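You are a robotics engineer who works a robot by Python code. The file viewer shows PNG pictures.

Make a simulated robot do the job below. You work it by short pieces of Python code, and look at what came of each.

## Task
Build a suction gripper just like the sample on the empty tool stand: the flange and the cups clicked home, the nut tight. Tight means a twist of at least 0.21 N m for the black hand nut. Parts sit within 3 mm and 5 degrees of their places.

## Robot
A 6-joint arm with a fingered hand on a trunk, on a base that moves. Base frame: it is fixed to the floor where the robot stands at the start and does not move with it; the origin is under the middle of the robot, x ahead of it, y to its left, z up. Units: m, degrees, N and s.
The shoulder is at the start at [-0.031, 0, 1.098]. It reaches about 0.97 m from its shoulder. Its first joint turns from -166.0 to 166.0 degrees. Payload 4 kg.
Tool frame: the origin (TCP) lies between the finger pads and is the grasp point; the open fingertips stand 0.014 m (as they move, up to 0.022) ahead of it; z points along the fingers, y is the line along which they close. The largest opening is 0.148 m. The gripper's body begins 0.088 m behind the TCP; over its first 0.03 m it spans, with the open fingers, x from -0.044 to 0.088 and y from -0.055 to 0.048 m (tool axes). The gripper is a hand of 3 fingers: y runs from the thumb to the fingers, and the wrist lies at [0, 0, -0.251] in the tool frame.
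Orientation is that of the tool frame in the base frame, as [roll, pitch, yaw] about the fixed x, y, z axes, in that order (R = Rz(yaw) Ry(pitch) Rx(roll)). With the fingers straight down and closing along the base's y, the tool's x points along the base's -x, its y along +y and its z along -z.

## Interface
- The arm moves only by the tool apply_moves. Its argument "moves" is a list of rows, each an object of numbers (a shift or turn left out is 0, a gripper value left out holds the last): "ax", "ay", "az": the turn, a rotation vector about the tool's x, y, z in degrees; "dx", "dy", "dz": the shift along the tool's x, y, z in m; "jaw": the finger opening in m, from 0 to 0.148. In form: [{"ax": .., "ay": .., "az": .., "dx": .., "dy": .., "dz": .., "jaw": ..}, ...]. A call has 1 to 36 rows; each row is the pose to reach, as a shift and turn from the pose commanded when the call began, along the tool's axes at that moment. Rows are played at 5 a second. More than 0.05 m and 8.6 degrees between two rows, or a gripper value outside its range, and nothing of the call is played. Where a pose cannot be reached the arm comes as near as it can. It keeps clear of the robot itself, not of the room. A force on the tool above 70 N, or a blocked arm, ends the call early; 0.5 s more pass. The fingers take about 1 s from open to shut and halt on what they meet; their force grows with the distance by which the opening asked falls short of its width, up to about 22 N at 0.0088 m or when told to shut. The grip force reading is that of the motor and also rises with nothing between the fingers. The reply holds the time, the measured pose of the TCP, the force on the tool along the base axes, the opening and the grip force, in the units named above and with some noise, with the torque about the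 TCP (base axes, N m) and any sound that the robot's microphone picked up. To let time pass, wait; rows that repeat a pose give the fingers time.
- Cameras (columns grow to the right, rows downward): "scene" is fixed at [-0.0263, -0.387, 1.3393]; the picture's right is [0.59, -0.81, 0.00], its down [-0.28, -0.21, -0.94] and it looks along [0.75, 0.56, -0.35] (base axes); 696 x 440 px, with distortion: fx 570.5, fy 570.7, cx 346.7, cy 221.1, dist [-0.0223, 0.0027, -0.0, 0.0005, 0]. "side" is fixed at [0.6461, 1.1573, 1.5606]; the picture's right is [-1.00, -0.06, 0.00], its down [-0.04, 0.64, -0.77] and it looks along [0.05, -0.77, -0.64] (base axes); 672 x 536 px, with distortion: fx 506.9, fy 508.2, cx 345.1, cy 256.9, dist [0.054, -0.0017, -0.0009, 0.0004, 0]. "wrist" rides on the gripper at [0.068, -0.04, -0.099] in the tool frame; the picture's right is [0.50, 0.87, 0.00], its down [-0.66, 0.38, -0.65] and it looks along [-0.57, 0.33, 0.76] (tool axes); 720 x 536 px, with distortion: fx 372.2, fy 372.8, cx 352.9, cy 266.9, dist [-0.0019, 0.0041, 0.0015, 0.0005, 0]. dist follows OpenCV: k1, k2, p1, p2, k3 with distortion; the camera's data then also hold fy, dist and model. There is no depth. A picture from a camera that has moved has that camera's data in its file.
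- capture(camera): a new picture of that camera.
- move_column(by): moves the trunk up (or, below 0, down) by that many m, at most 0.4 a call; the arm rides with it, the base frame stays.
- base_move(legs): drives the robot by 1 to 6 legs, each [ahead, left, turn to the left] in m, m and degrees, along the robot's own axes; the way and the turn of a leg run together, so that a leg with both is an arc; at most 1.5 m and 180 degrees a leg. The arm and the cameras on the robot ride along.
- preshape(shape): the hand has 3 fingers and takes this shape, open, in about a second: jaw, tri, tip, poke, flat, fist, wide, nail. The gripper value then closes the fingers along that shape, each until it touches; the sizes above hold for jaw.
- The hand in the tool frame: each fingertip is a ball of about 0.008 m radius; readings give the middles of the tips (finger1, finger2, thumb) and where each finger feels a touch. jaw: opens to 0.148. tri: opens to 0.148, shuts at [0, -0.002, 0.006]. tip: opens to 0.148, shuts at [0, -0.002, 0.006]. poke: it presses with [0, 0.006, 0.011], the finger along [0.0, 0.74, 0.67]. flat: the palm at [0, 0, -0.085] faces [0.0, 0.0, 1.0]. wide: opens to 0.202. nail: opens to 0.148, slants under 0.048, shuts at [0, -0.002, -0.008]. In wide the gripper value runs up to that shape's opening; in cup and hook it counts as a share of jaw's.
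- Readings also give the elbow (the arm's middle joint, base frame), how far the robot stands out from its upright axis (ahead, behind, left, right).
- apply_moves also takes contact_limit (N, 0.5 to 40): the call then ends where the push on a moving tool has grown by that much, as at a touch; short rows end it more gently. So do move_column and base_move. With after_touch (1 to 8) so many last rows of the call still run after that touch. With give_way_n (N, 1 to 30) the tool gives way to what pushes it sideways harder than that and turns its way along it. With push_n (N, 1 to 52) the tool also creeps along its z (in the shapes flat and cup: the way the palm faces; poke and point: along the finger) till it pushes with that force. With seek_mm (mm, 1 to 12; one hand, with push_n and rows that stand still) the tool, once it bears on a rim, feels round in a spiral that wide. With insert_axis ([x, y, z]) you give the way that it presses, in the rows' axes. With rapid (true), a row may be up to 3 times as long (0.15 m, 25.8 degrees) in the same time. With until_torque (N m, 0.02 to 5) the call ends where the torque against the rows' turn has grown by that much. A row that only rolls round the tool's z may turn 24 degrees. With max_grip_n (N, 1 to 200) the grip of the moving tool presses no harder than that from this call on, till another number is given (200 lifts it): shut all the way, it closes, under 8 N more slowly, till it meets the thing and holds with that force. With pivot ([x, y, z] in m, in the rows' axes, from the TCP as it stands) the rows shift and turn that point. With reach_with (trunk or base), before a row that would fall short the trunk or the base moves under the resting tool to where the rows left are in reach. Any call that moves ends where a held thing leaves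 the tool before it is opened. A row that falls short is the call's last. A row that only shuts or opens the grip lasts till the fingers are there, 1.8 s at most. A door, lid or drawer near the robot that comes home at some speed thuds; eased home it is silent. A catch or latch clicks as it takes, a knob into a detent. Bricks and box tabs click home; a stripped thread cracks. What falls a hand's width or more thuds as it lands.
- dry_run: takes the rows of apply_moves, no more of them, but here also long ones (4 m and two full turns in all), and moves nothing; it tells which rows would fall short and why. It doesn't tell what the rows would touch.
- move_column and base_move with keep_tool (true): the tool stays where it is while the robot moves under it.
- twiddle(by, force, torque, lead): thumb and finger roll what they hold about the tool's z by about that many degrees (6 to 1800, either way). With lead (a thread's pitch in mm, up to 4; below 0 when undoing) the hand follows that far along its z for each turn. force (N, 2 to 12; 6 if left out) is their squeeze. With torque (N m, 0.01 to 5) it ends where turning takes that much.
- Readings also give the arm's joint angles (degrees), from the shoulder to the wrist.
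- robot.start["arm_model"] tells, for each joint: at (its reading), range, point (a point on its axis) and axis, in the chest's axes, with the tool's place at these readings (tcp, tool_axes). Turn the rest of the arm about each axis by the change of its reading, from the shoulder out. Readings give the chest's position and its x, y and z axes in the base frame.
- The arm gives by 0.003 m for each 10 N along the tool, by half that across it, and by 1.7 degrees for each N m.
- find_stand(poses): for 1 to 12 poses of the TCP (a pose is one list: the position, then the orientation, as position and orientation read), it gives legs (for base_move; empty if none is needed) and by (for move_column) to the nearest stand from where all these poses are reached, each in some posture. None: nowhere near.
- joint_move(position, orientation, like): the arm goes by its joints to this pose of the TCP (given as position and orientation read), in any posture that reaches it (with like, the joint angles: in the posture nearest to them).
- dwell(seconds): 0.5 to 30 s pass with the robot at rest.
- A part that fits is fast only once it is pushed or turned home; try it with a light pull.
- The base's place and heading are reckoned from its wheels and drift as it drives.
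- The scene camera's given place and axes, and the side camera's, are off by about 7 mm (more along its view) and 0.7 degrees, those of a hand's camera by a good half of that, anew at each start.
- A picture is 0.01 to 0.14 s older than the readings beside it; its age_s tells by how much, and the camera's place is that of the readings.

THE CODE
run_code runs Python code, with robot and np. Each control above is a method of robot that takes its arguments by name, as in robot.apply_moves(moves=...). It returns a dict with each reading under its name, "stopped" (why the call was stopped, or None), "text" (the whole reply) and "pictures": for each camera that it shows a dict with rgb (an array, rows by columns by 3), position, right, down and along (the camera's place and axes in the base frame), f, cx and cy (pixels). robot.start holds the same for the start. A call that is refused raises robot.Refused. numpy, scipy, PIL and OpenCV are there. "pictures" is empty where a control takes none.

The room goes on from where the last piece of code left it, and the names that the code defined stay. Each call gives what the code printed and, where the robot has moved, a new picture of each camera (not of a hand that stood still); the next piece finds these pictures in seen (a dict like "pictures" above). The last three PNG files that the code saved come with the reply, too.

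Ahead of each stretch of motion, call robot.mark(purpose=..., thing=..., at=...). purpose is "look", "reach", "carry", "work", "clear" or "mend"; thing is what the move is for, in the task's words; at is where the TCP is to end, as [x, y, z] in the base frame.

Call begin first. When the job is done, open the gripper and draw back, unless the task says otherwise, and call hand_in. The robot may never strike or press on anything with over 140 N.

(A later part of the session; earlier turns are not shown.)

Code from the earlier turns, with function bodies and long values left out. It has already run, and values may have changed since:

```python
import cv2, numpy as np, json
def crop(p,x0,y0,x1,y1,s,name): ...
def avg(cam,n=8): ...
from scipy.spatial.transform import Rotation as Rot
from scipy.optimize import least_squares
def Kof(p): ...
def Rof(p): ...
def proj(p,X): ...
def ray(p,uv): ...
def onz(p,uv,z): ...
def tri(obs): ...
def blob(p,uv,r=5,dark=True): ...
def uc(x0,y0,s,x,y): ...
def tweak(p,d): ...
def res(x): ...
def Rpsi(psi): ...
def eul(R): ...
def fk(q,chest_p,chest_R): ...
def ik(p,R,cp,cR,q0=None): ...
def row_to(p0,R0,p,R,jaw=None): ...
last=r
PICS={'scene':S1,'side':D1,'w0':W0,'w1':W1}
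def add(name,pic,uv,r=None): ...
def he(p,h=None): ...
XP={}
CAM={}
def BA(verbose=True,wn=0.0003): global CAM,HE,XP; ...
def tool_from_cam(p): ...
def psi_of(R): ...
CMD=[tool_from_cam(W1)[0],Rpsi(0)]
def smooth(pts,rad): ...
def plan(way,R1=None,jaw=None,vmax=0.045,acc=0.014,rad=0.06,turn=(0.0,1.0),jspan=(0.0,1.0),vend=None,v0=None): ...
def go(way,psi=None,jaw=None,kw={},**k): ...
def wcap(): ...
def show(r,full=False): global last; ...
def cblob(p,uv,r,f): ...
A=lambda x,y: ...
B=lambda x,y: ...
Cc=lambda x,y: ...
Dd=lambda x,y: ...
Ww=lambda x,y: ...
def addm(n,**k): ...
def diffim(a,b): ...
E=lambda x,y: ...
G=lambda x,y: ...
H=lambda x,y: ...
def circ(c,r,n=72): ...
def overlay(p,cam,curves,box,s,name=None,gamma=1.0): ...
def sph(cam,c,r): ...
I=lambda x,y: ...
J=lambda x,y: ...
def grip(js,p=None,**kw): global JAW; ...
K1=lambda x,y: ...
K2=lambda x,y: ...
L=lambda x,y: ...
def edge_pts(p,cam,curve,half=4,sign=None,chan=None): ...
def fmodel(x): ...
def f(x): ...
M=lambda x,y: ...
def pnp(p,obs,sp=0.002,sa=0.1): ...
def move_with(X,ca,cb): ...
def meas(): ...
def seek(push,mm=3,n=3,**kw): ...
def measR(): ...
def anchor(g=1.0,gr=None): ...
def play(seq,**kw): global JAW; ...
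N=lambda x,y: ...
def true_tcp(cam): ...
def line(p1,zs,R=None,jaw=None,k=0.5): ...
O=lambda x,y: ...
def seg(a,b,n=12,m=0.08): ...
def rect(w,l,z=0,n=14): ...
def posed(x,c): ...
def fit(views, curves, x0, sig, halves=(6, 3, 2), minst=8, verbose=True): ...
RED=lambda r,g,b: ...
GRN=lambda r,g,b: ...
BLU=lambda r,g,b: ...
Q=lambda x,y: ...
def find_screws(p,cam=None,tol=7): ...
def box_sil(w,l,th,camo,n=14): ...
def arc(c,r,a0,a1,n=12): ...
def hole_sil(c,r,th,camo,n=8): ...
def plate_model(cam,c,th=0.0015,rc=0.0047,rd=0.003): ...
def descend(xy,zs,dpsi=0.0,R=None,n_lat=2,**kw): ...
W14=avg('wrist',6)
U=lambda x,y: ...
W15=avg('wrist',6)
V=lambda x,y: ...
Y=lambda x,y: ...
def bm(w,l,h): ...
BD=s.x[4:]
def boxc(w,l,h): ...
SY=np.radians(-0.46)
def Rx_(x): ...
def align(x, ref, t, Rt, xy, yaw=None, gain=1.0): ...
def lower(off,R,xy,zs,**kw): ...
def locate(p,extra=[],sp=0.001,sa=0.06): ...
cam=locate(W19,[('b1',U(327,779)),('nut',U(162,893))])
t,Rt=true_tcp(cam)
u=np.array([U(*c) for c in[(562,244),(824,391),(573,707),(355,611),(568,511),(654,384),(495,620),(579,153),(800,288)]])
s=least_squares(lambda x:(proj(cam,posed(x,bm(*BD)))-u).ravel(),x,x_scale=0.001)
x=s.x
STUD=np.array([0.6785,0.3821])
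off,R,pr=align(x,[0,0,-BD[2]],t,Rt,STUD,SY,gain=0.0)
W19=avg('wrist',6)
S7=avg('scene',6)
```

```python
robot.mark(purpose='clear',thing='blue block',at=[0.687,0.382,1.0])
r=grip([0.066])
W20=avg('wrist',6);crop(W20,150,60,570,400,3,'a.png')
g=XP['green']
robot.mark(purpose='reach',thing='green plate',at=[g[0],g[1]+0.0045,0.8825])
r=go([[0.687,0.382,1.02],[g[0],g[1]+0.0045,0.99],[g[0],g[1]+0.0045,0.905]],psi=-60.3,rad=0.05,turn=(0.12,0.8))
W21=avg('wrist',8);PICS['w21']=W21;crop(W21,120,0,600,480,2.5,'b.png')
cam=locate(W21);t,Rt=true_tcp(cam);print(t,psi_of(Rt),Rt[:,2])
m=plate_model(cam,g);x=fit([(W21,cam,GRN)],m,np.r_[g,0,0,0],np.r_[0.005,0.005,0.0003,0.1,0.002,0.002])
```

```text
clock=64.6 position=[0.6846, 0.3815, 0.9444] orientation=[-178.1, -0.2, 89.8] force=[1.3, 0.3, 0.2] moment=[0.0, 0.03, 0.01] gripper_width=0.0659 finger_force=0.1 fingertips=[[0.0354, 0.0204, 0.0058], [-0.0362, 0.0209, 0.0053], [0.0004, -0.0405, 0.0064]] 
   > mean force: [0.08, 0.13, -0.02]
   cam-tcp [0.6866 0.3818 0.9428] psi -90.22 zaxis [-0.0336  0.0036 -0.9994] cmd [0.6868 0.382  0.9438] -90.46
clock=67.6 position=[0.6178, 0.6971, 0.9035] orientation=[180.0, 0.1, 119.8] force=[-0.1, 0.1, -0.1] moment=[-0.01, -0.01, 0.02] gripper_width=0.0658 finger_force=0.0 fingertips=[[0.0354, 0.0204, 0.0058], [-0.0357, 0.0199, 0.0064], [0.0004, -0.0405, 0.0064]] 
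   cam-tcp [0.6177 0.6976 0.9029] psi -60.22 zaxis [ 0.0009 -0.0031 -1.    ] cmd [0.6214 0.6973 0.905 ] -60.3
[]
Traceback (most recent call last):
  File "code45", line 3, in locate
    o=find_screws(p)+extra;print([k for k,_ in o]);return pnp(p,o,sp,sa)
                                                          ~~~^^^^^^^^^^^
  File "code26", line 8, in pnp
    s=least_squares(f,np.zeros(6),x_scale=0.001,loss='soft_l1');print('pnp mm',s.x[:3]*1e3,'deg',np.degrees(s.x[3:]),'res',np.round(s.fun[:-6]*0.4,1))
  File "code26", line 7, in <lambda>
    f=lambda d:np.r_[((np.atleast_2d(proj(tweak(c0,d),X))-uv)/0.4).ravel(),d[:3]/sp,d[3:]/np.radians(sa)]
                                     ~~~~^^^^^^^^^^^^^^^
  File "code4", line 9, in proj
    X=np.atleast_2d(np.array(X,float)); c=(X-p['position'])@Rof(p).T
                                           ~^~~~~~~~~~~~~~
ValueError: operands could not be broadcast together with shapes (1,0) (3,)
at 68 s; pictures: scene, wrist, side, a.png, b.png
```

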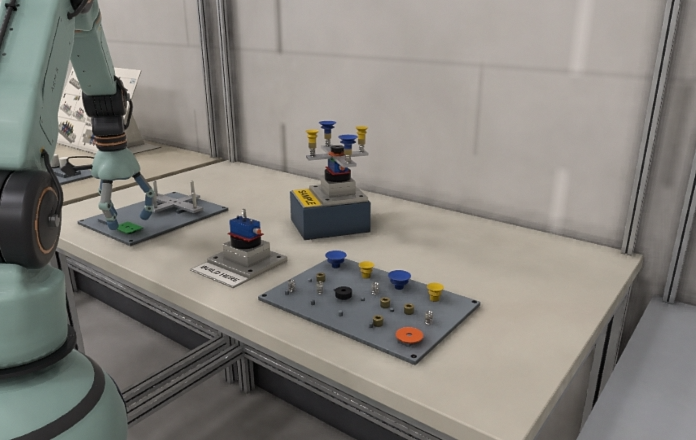

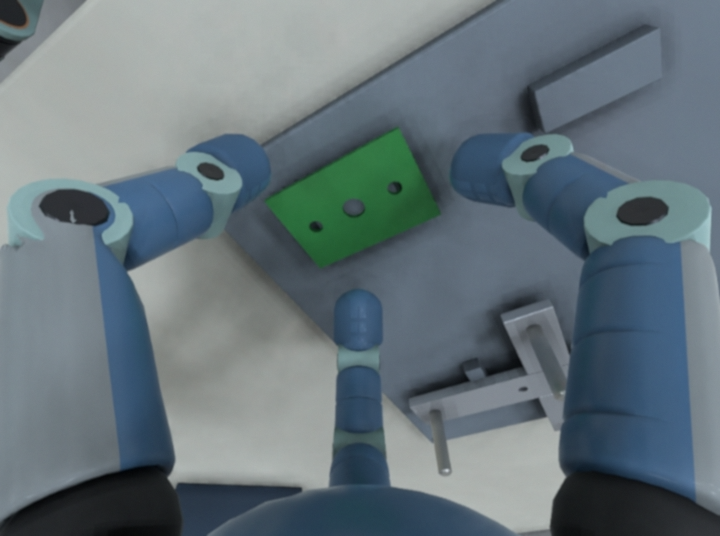

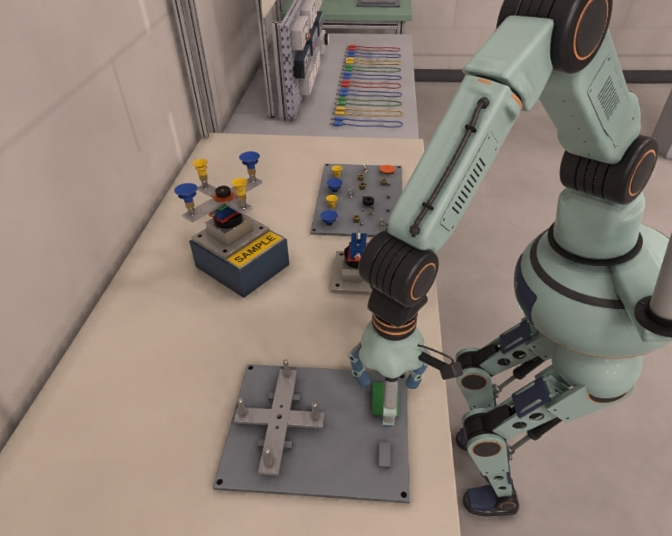

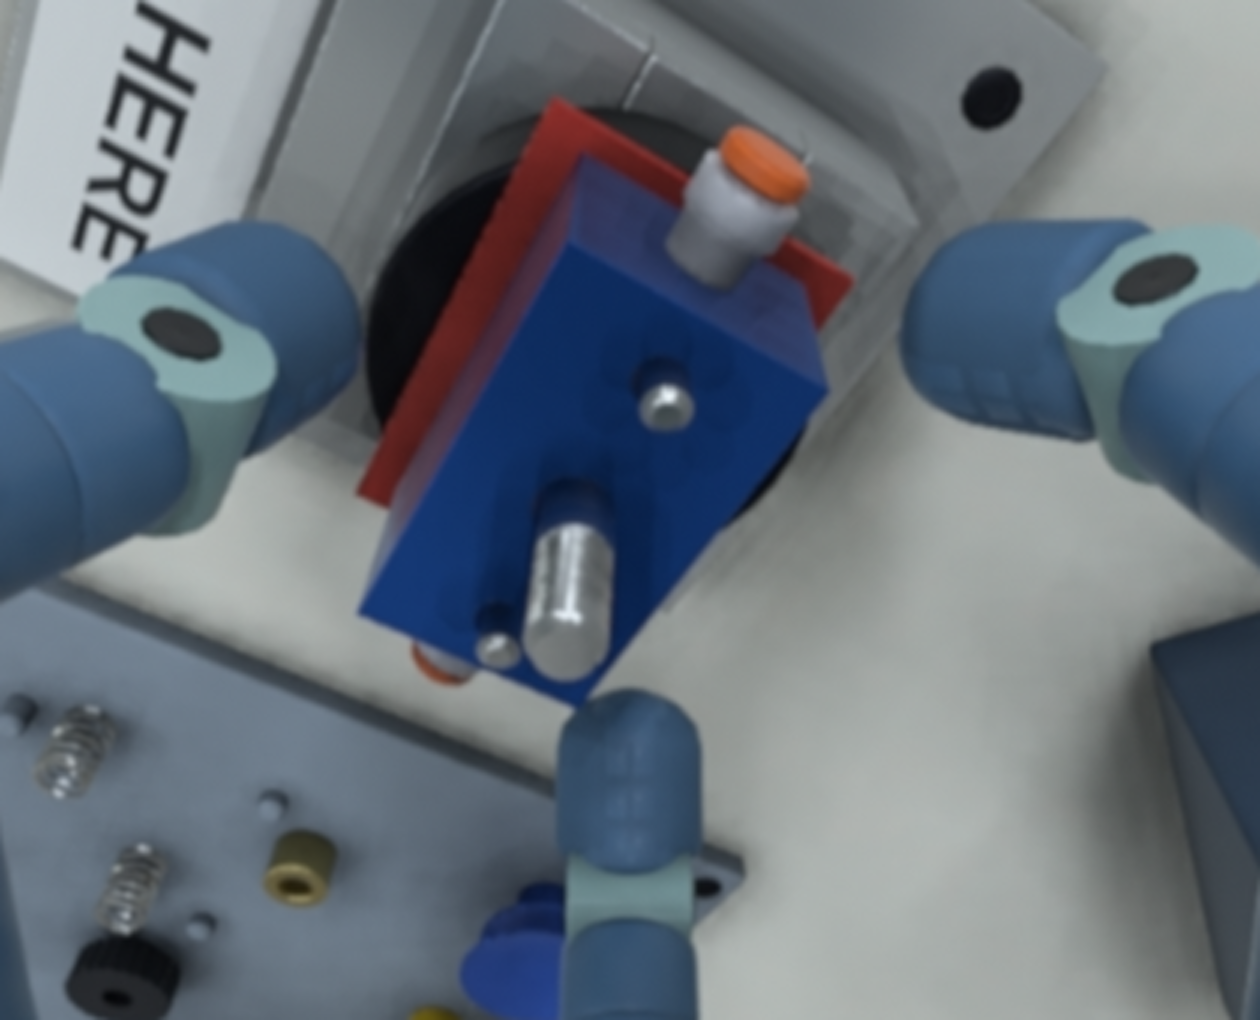

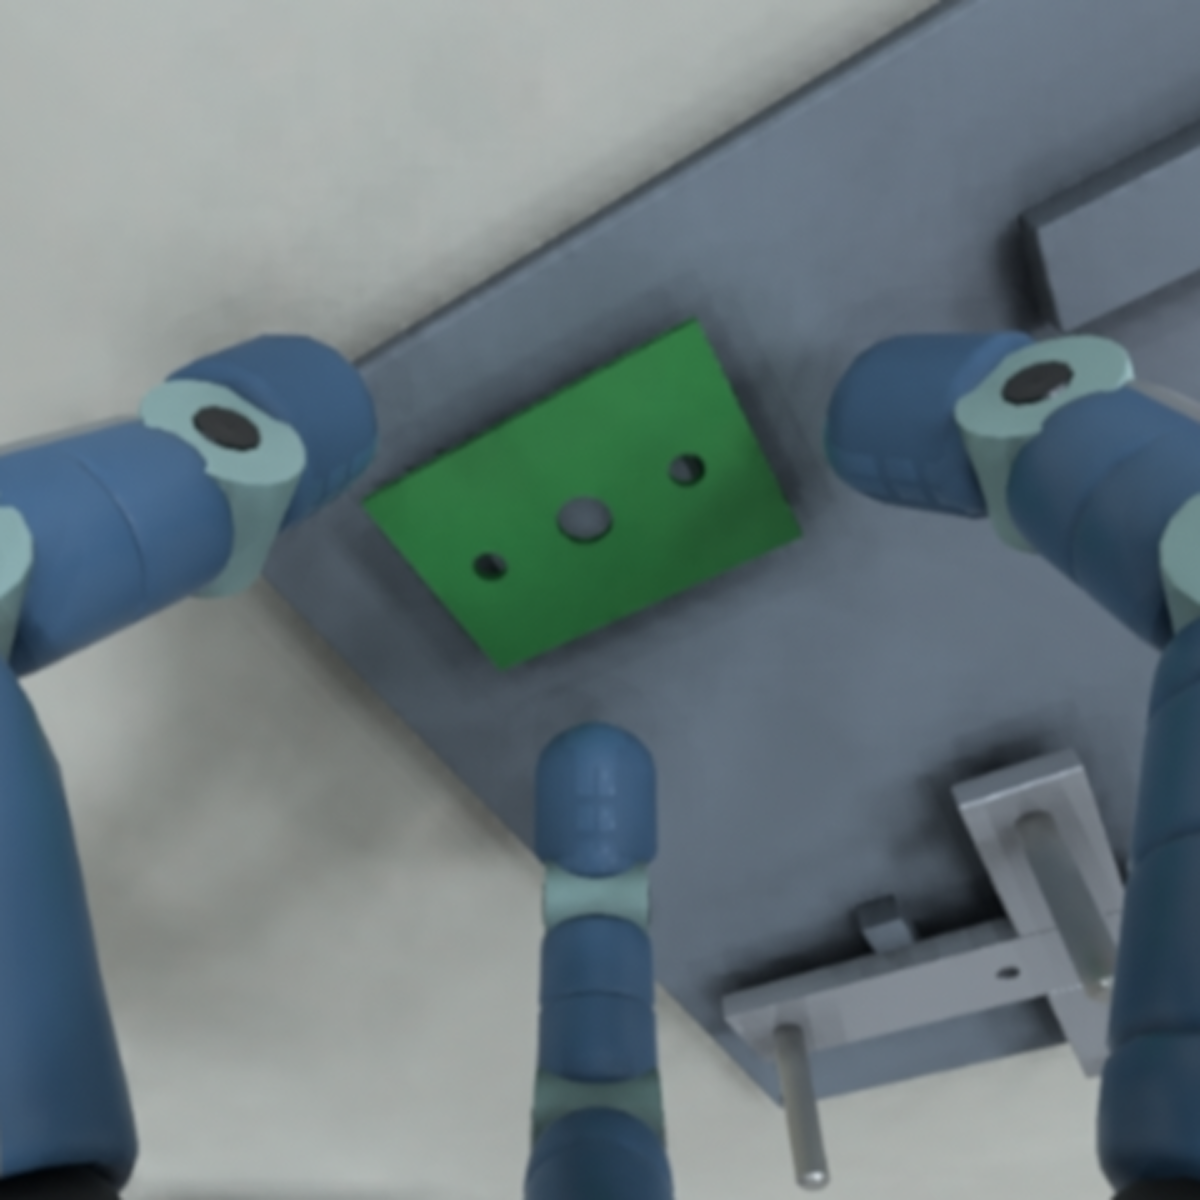

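```python
del PICS['w21']
cam=pnp(W21,[('green',V(584,519)),('cr_h1',V(1008,972))],0.001,0.06);t,Rt=true_tcp(cam);print(t,psi_of(Rt),Rt[:,2])
m=plate_model(cam,g);x=fit([(W21,cam,GRN)],m,np.r_[g,0,0,0],np.r_[0.005,0.005,0.0003,0.1,0.002,0.002])
CMD[0]=t.copy();CMD[1]=Rt.copy()
r=descend([x[0]+0.0003,x[1]+0.004],[0.900,0.895,0.890,0.8865,0.8845,0.883,0.8815,0.880],R=Rpsi(-60+np.degrees(x[3])),n_lat=3,contact_limit=2.5)
W22=avg('wrist',4);cam=he(W22);t,Rt=true_tcp(cam)
x=fit([(W22,cam,GRN)],plate_model(cam,g),np.r_[g,0,0,0],np.r_[0.005,0.005,0.001,0.1,0.002,0.002]);print(x[:3]-t)
```

```text
pnp mm [0.6158 0.4731 0.8539] deg [ 0.0031 -0.0153  0.0004] res [ 0.  -0.   0.   0.1]
[0.6184 0.6981 0.9038] -60.216123113874566 [ 0.0012 -0.003  -1.    ]
fit [0.6211 0.693  0.8778] deg [-0.48  0.    0.02] n 96 med 0.1 mean -0.04
clock=69.8 position=[0.6216, 0.6958, 0.8828] orientation=[179.8, 0.1, 120.0] force=[-0.5, -0.5, 0.2] moment=[-0.02, -0.02, -0.01] gripper_width=0.0654 finger_force=0.0 fingertips=[[0.0353, 0.0201, 0.0064], [-0.0357, 0.0199, 0.0064], [0.0004, -0.0405, 0.0064]] 
   > stopped in row 8: the force on the tool changed by as much as was asked; the commanded pose now lies on the row's line, as far along as the tool got
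   STOPPED stopped in row 8: the force on the tool changed by as much as was asked; the commanded pose now lies on the row's line, as far along as the tool got
   cam-tcp [0.6211 0.696  0.8821] psi -60.18 zaxis [ 0.0011 -0.0025 -1.    ] cmd [0.6214 0.697  0.8824] -60.48
fit [0.621  0.6919 0.877 ] deg [-0.24 -0.    0.04] n 93 med 0.12 mean -0.07
[-0.0001 -0.0041 -0.0051]
at 70 s; pictures: scene, wrist, side
```

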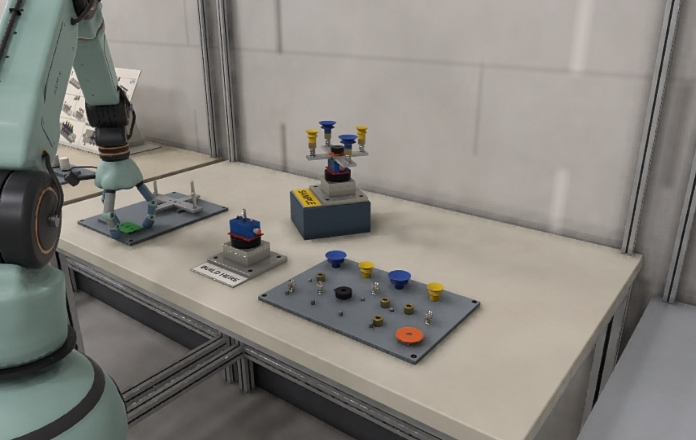

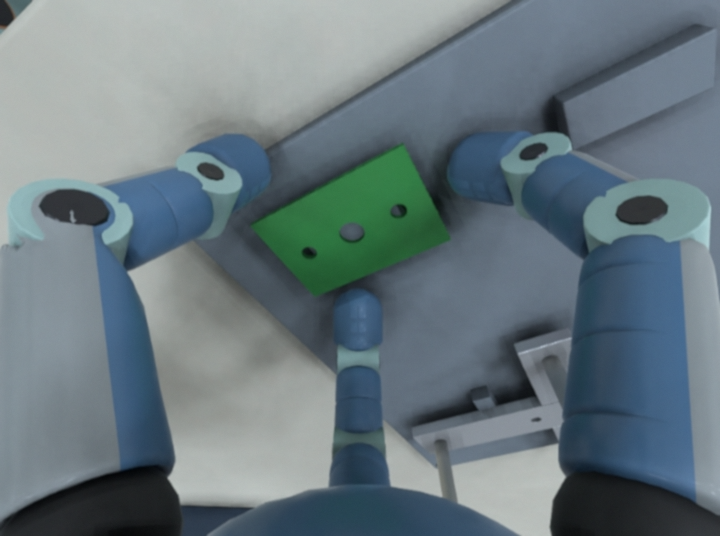

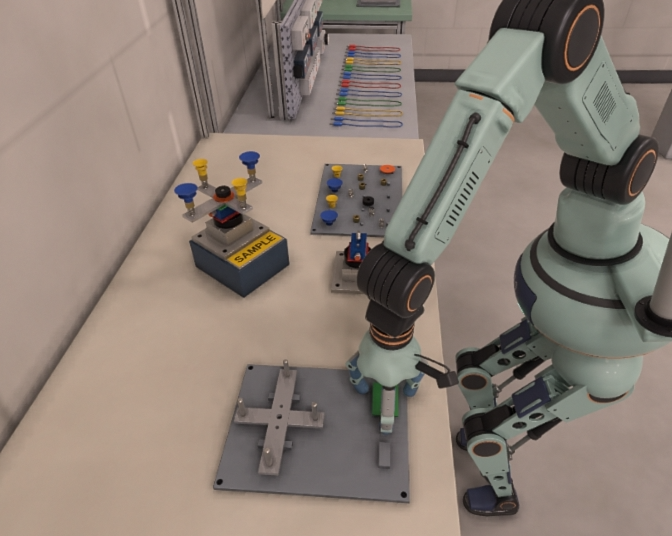

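```python
def touches(r):
    import re
    for l in r['text'].split('\n'):
        if l.startswith('touch'): return [np.array(eval(a)) for a in re.findall(r'\[[^\[\]]*\]',l)]
    return []
r=grip([0.056,0.0],max_grip_n=6)
T=touches(r);assert len(T)==3 and max(abs(a[2]-0.006) for a in T)<0.002
robot.mark(purpose='carry',thing='green plate',at=[STUD[0],STUD[1]+0.005,0.953])
p=CMD[0]
r=go([[p[0],p[1],0.96],[STUD[0]-0.01,STUD[1]+0.07,1.02],[STUD[0],STUD[1]+0.005,1.02],[STUD[0],STUD[1]+0.005,0.982]],rad=0.05)
W23=avg('wrist',8);crop(W23,120,0,600,400,3,'a.png')
cam=locate(W23);t,Rt=true_tcp(cam);print(t,psi_of(Rt),Rt[:,2])
c0=t+[0,-0.005,-0.005];m=plate_model(cam,c0);x=fit([(W23,cam,GRN)],m,np.r_[c0,0,0,0],np.r_[0.005,0.005,0.001,0.1,0.03,0.03])
```

```text
clock=71.3 position=[0.6217, 0.6958, 0.8829] orientation=[179.9, 0.1, 120.0] force=[-0.3, -0.5, 0.1] moment=[-0.01, 0.01, 0.0] gripper_width=0.0444 finger_force=5.5 fingertips=[[0.0253, 0.015, 0.0054], [-0.0248, 0.0148, 0.0067], [-0.0001, -0.0309, 0.0055]] 
   > mean force: [-0.11, -0.09, 0.16]
   > touch: [[0.0198, 0.0121, 0.0064], [-0.0217, 0.0101, 0.0058], [-0.0032, -0.0243, 0.0065]]
   cam-tcp [0.6212 0.696  0.8822] psi -60.18 zaxis [ 0.0008 -0.0028 -1.    ] cmd [0.6214 0.697  0.8824] -60.48
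clock=74.1 position=[0.6791, 0.3845, 0.9814] orientation=[179.9, 0.1, 120.0] force=[0.4, -0.1, 1.2] moment=[-0.02, -0.01, 0.02] gripper_width=0.0424 finger_force=5.9 fingertips=[[0.0252, 0.014, 0.0063], [-0.0248, 0.0148, 0.0067], [-0.0009, -0.0297, 0.0061]] 
   > touch: [[0.0186, 0.0106, 0.0065], [-0.0226, 0.01, 0.0057], [-0.0033, -0.0253, 0.0056]]
   cam-tcp [0.6798 0.3862 0.9814] psi -60.13 zaxis [ 0.0006  0.0001 -1.    ] cmd [0.6785 0.3871 0.982 ] -60.48
['st_nr', 'st_fl', 'tR_nl', 'tR_fl', 'sa_nr']
pnp mm [-0.5753 -0.6329 -0.1912] deg [-0.0024 -0.0047 -0.022 ] res [ 0.  -0.1 -0.  -0.1  0.1 -0.   0.   0.1 -0.2  0.1]
[0.6792 0.3855 0.9813] -60.15671414821818 [ 0.0007  0.0001 -1.    ]
fit [0.6785 0.3781 0.9761] deg [-0.62  0.01  0.74] n 77 med 0.21 mean 0.01
at 74 s; pictures: scene, wrist, side, a.png
```

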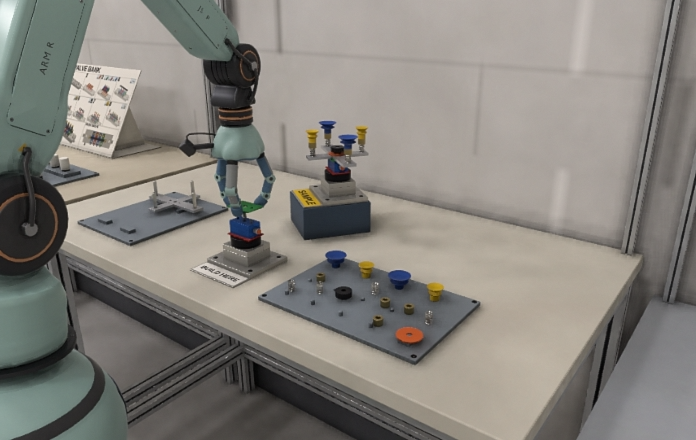

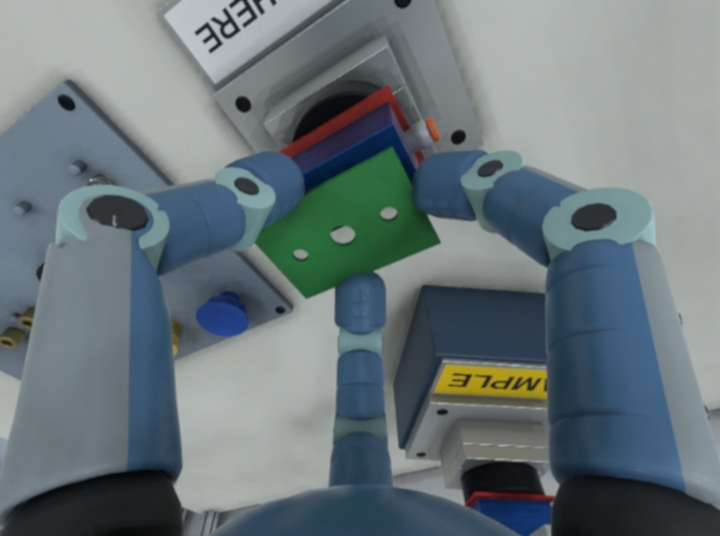

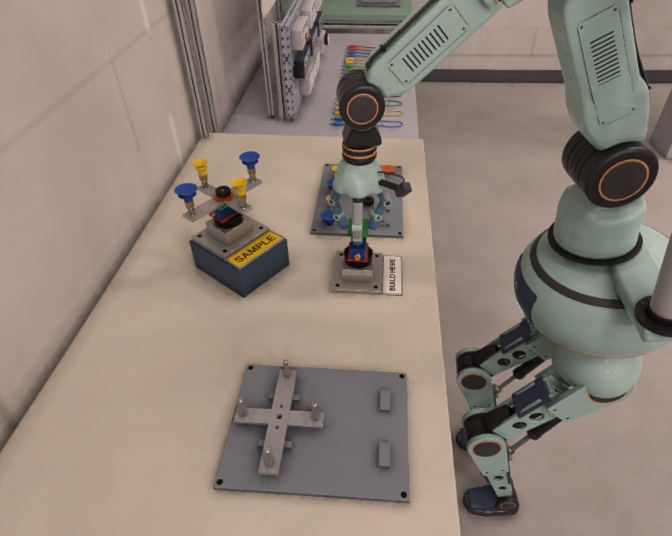

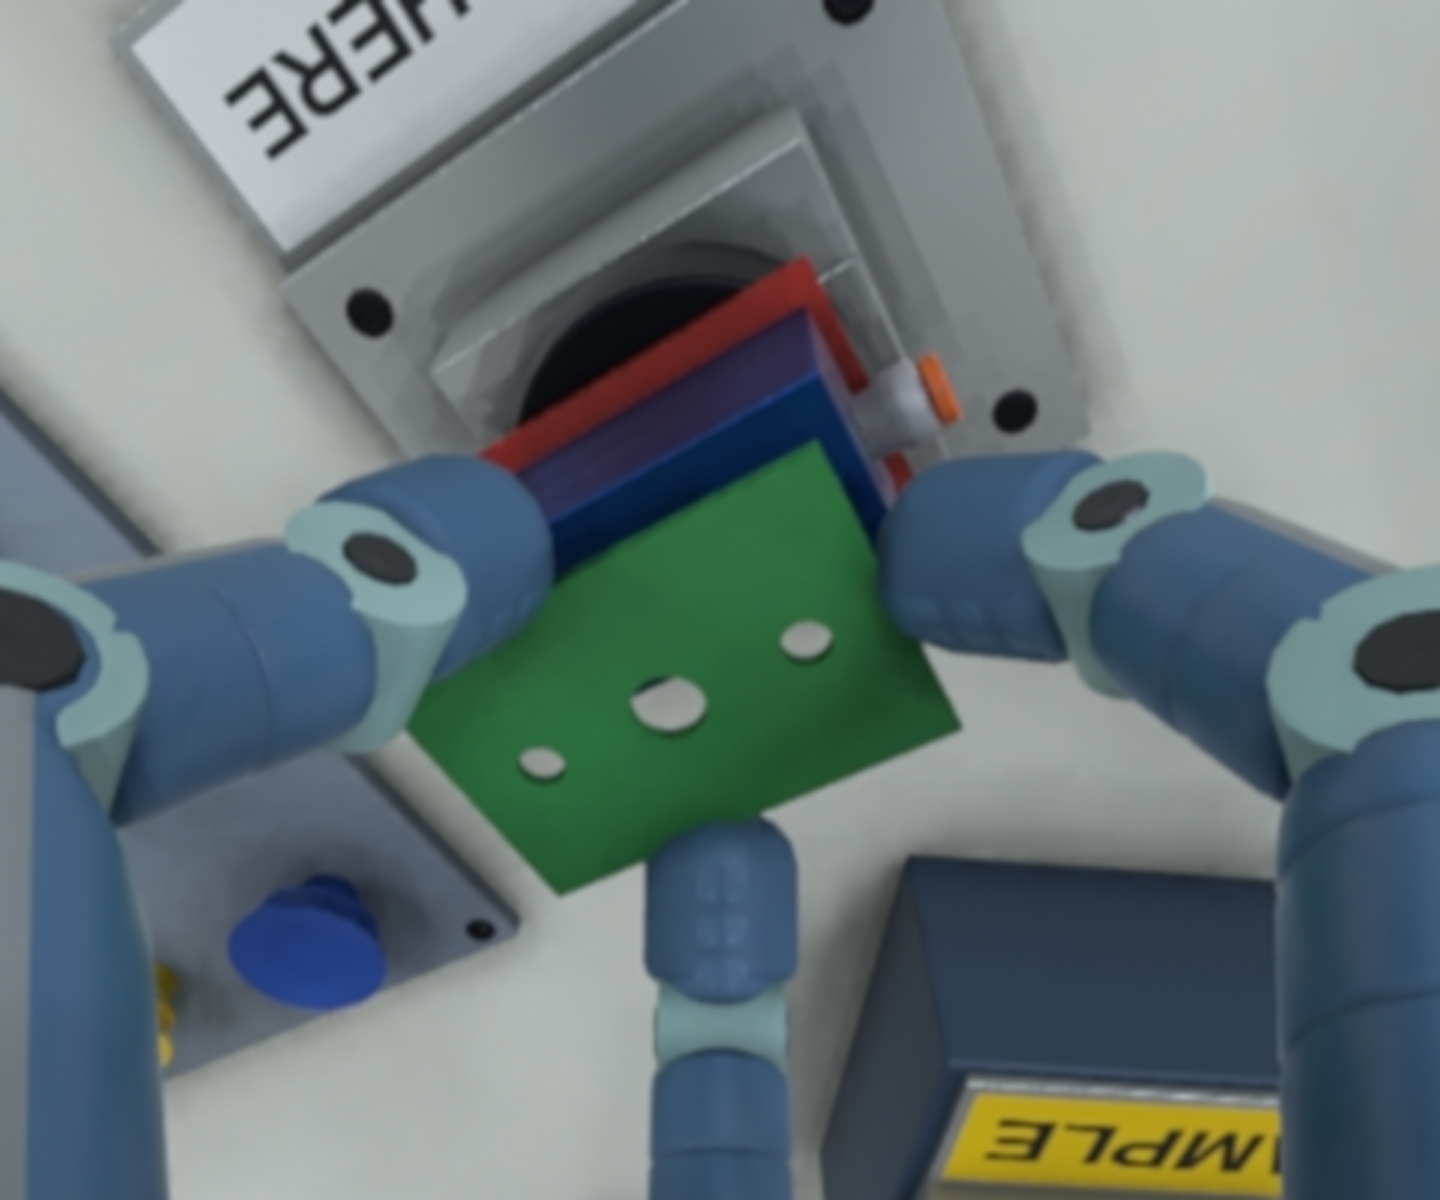

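```python
CMD[0]=t.copy();CMD[1]=Rt.copy()
off,R,pr=align(x,[0,0,-0.0015],t,Rt,STUD,SY,gain=0.0);print(off,pr)
r=lower(off,R,STUD+[0,-0.0002],[0.974,0.973,0.9715,0.970,0.9685,0.9665,0.963,0.959,0.956,0.954,0.9525,0.951,0.9495,0.948,0.9465,0.945,0.9435],contact_limit=2.5)
W24=avg('wrist',6);crop(W24,150,60,570,400,3,'a.png')
S7=avg('scene',6);crop(S7,200,180,290,275,10,'b.png');print('bottom z',meas()[2]-off[2])
```

```text
[0.0007 0.0075 0.0066] [0.6785 0.3781 0.9746]
clock=76.1 position=[0.6792, 0.3904, 0.9749] orientation=[179.9, 0.2, 120.0] force=[-0.8, -0.2, 0.3] moment=[0.02, 0.02, 0.0] gripper_width=0.0371 finger_force=5.9 fingertips=[[0.0196, 0.0128, 0.0051], [-0.0181, 0.0091, 0.004], [0.0003, -0.0227, 0.0037]] 
   > touch: [[0.0145, 0.0095, 0.0034], [-0.0183, 0.0037, 0.0116], [-0.0024, -0.0247, -0.0122]]
   > stopped in row 8: the force on the tool changed by as much as was asked; the commanded pose now lies on the row's line, as far along as the tool got
   STOPPED stopped in row 8: the force on the tool changed by as much as was asked; the commanded pose now lies on the row's line, as far along as the tool got
   cam-tcp [0.6789 0.3903 0.9763] psi -60.13 zaxis [ 0.0021 -0.0017 -1.    ] cmd [0.6792 0.3894 0.9756] -59.99
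bottom z 0.9689792085258866
at 76 s; pictures: scene, wrist, side, a.png, b.png
```

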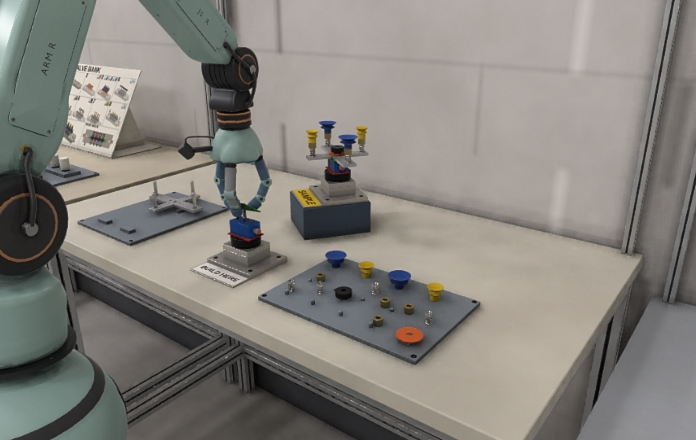

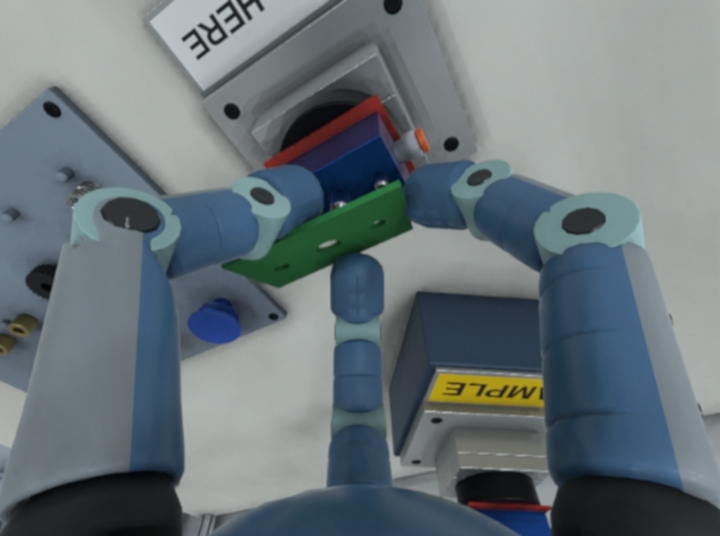

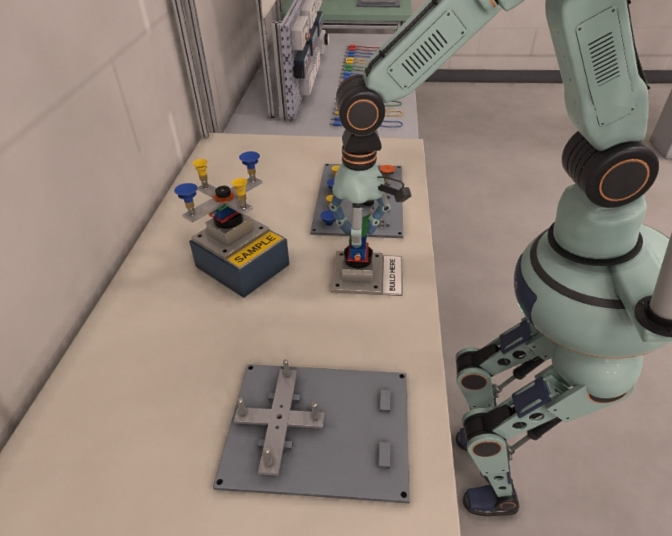

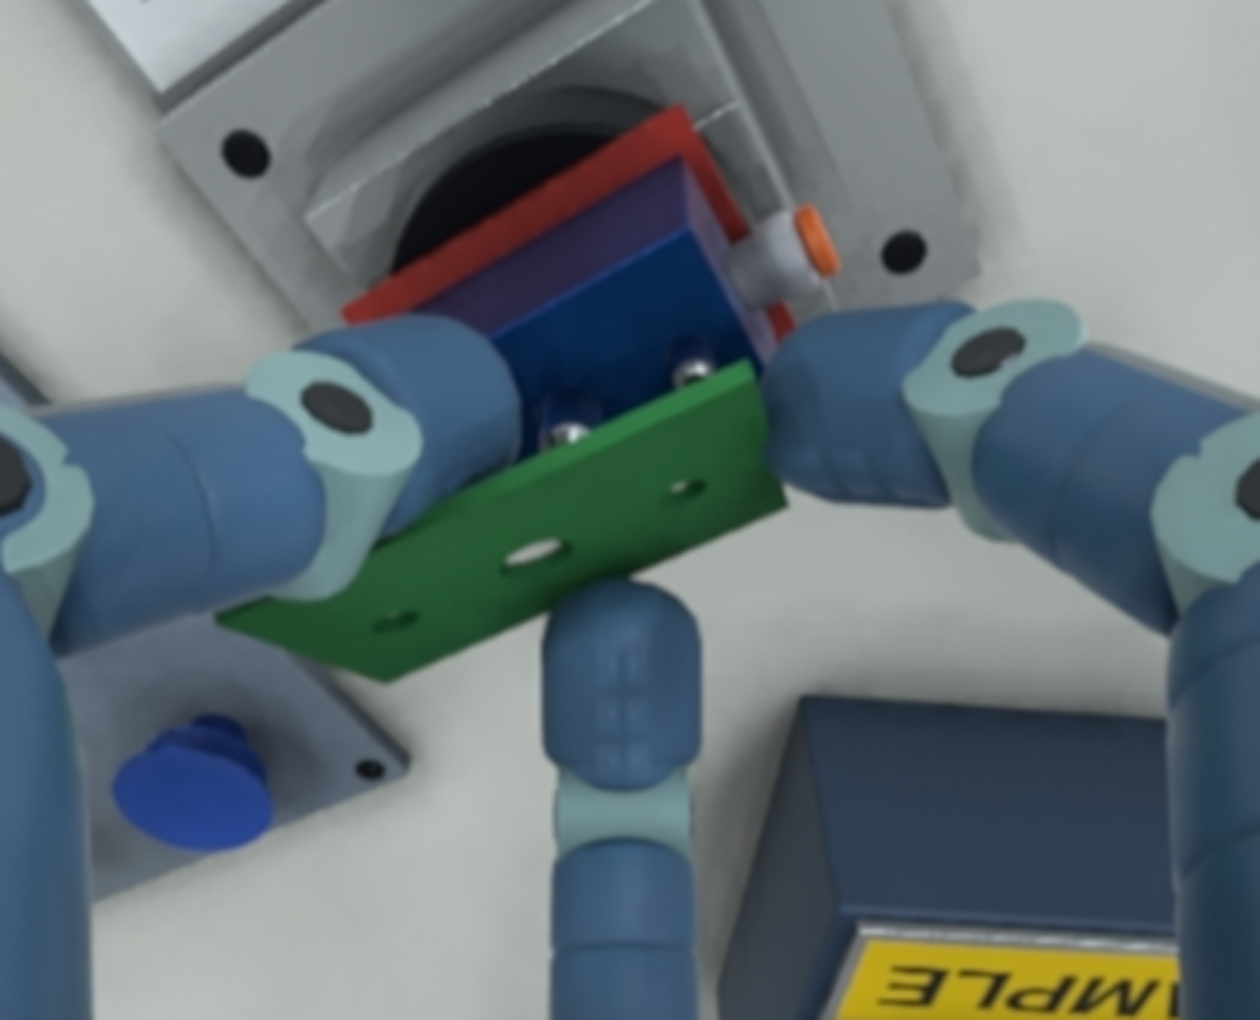

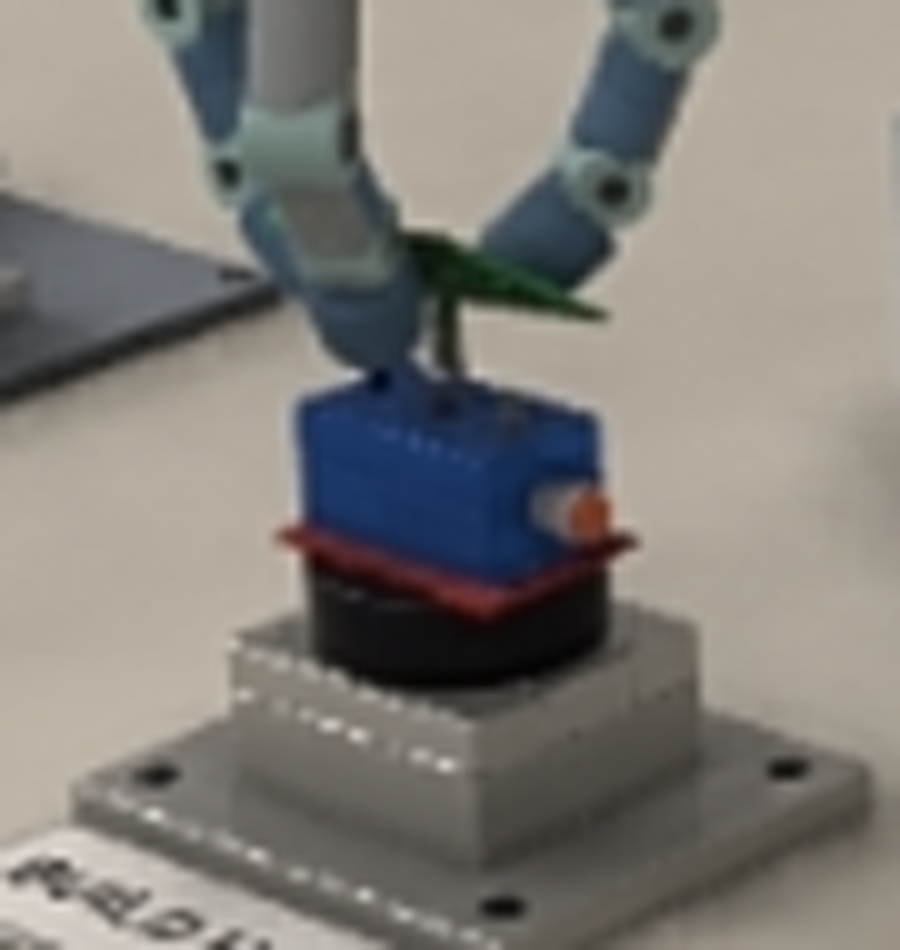

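```python
cam=locate(W24);t,Rt=true_tcp(cam);print(t)
S9=avg('scene',8);D9=avg('side',8)
TH=0.002
pm=np.array([[-0.02,0.029,0],[0.02,0.029,0],[0.02,-0.029,0],[-0.02,-0.029,0],[0,0,0],[0,0.018,0],[0,-0.018,0],[-0.02,0.029,-TH]])
crop(W24,210,165,430,300,6,'a.png');crop(D9,340,200,380,255,18,'c.png')
u=np.array([U(*c) for c in[(756,381),(788,505),(386,683),(218,621),(536,552),(686,489),(396,622),(750,361)]])
w=np.array([1,1,1,0.3,1,1,1,1])[:,None]
s=least_squares(lambda x:((proj(cam,posed(x,pm))-u)*w).ravel(),np.r_[0.675,0.378,0.976,0,0,0.6],x_scale=0.001);x=s.x;print(x[:3],np.degrees(x[3:]),np.round(s.fun,1))
cv=[posed(x,c) for c in boxc(0.04,0.058,TH)]+[posed(x,circ([0,0,0],0.0047))]+[circ([*STUD,z],0.004) for z in(0.945,0.9686)]
overlay(S9,CAM['scene'],cv,(220,185,275,240),16,'b.png');overlay(D9,CAM['side'],cv,(340,200,380,255),18,'c.png')
```

```text
['st_nr', 'st_fl', 'tR_nl', 'tR_fl', 'sa_nr']
pnp mm [ 1.0888  0.4935 -1.2512] deg [ 0.0243 -0.0245 -0.0248] res [ 0.1 -0.1 -0.   0.1  0.1 -0.1  0.   0.1 -0.2  0.1]
[0.68   0.3908 0.9751]
[0.6772 0.3795 0.9755] [-10.3891  -3.1078  37.9127] [ 0.5 -0.8  0.1 -0.3 -0.3 -0.7  0.   0.4  0.5  1.7 -0.9  1.   0.3 -0.7 -0.3 -0.2]
at 76 s; pictures: a.png, b.png, c.png
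```

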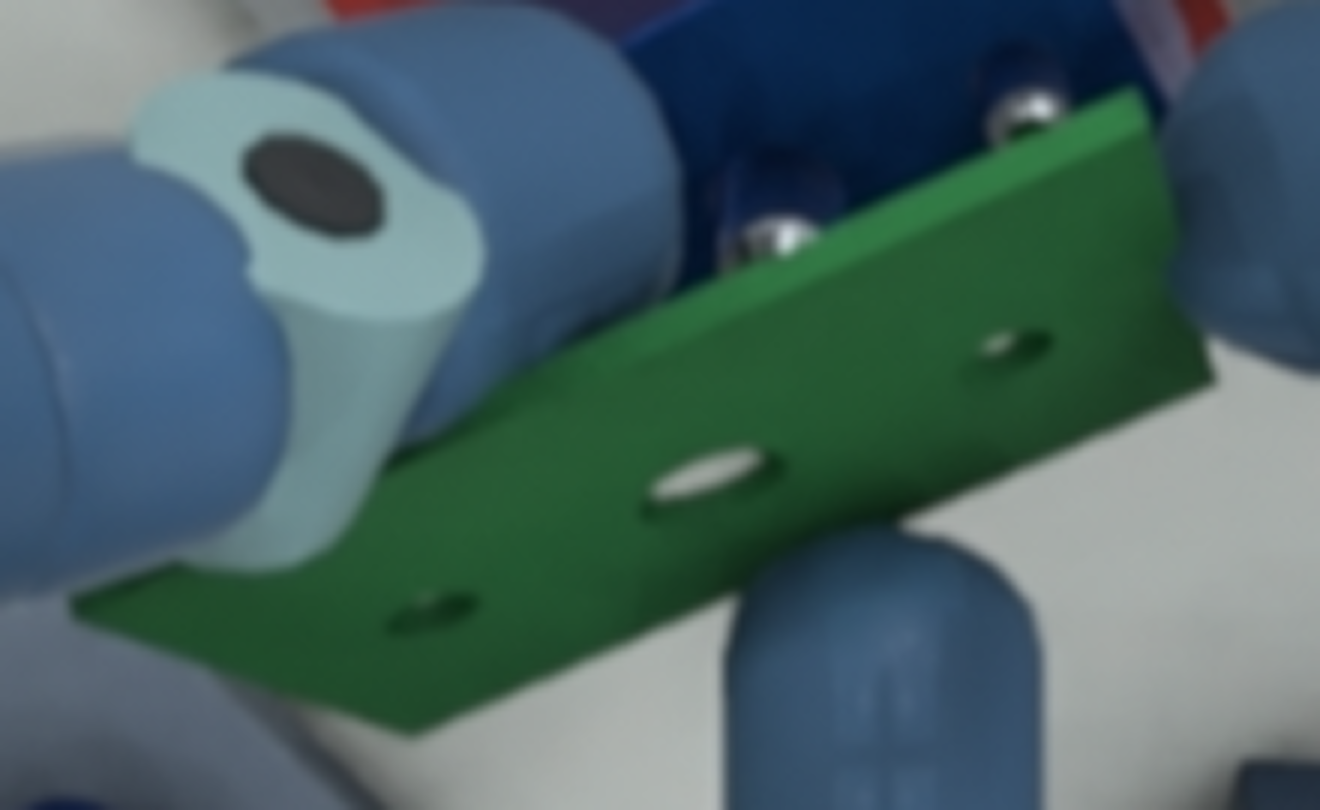

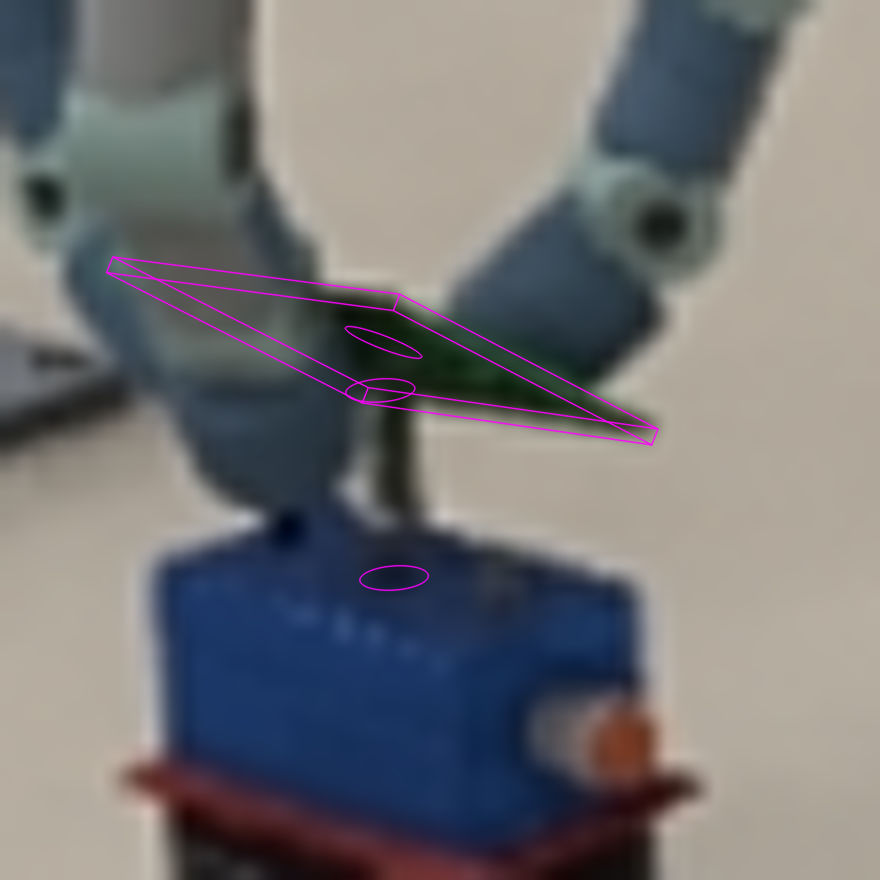

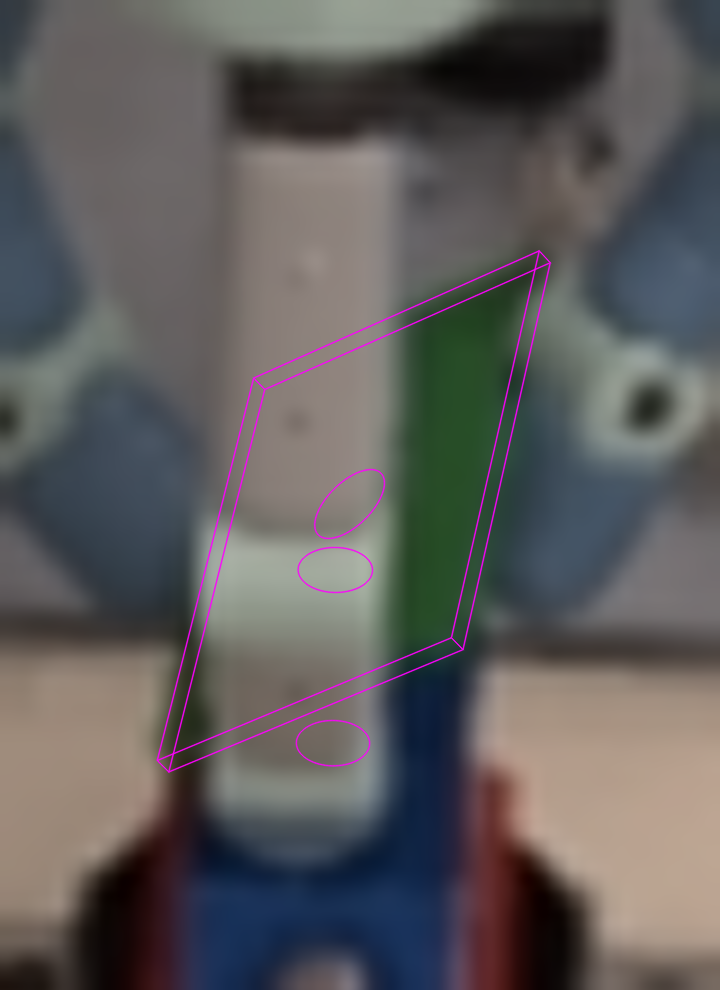

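```python
TH=0.0025
tipsT=np.array(last['fingertips']);cen=tipsT+np.c_[0.0035*tipsT[:,:2]/np.linalg.norm(tipsT[:,:2],axis=1)[:,None],np.zeros(3)]
for gain in(0.5,0.6,0.7,0.8,0.9,1.0):
    Ro=Rx_(x);Rg=Rot.from_rotvec(np.r_[x[4],x[5],0]*(1-gain)).as_matrix()@Rot.from_euler('z',SY).as_matrix();dR=Rg@Ro.T
    pr=posed(x,np.array([0,0,-TH/2]));C=(dR@((t+cen@Rt.T)-pr).T).T*1e3;a=np.radians(38*(1-gain))
    print(gain,'hand tilt',round(38*gain),'aperture',round(9.4*np.cos(a)-2.5*np.sin(a),1),'tips',np.round(C,1).tolist(),'stud gap',round(np.hypot(*C[2,:2])-9.5-3.8,1))
crop(W23,290,190,420,280,10,'a.png');crop(W14,280,195,410,340,8,'b.png')
```

```text
0.5 hand tilt 19 aperture 8.1 tips [[-0.1, 38.9, 0.5], [23.3, 1.9, 4.3], [-16.8, -3.4, -9.4]] stud gap 3.9
0.6 hand tilt 23 aperture 8.4 tips [[-0.1, 38.9, 0.7], [23.0, 1.9, 5.8], [-16.2, -3.4, -10.5]] stud gap 3.2
0.7 hand tilt 27 aperture 8.7 tips [[-0.2, 38.9, 0.9], [22.5, 1.8, 7.3], [-15.4, -3.3, -11.5]] stud gap 2.5
0.8 hand tilt 30 aperture 9.0 tips [[-0.3, 38.9, 1.1], [22.0, 1.8, 8.8], [-14.6, -3.2, -12.5]] stud gap 1.7
0.9 hand tilt 34 aperture 9.2 tips [[-0.4, 38.9, 1.3], [21.4, 1.7, 10.3], [-13.8, -3.2, -13.5]] stud gap 0.8
1.0 hand tilt 38 aperture 9.4 tips [[-0.4, 38.9, 1.5], [20.7, 1.7, 11.7], [-12.9, -3.1, -14.4]] stud gap -0.1
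at 76 s; pictures: a.png, b.png
```

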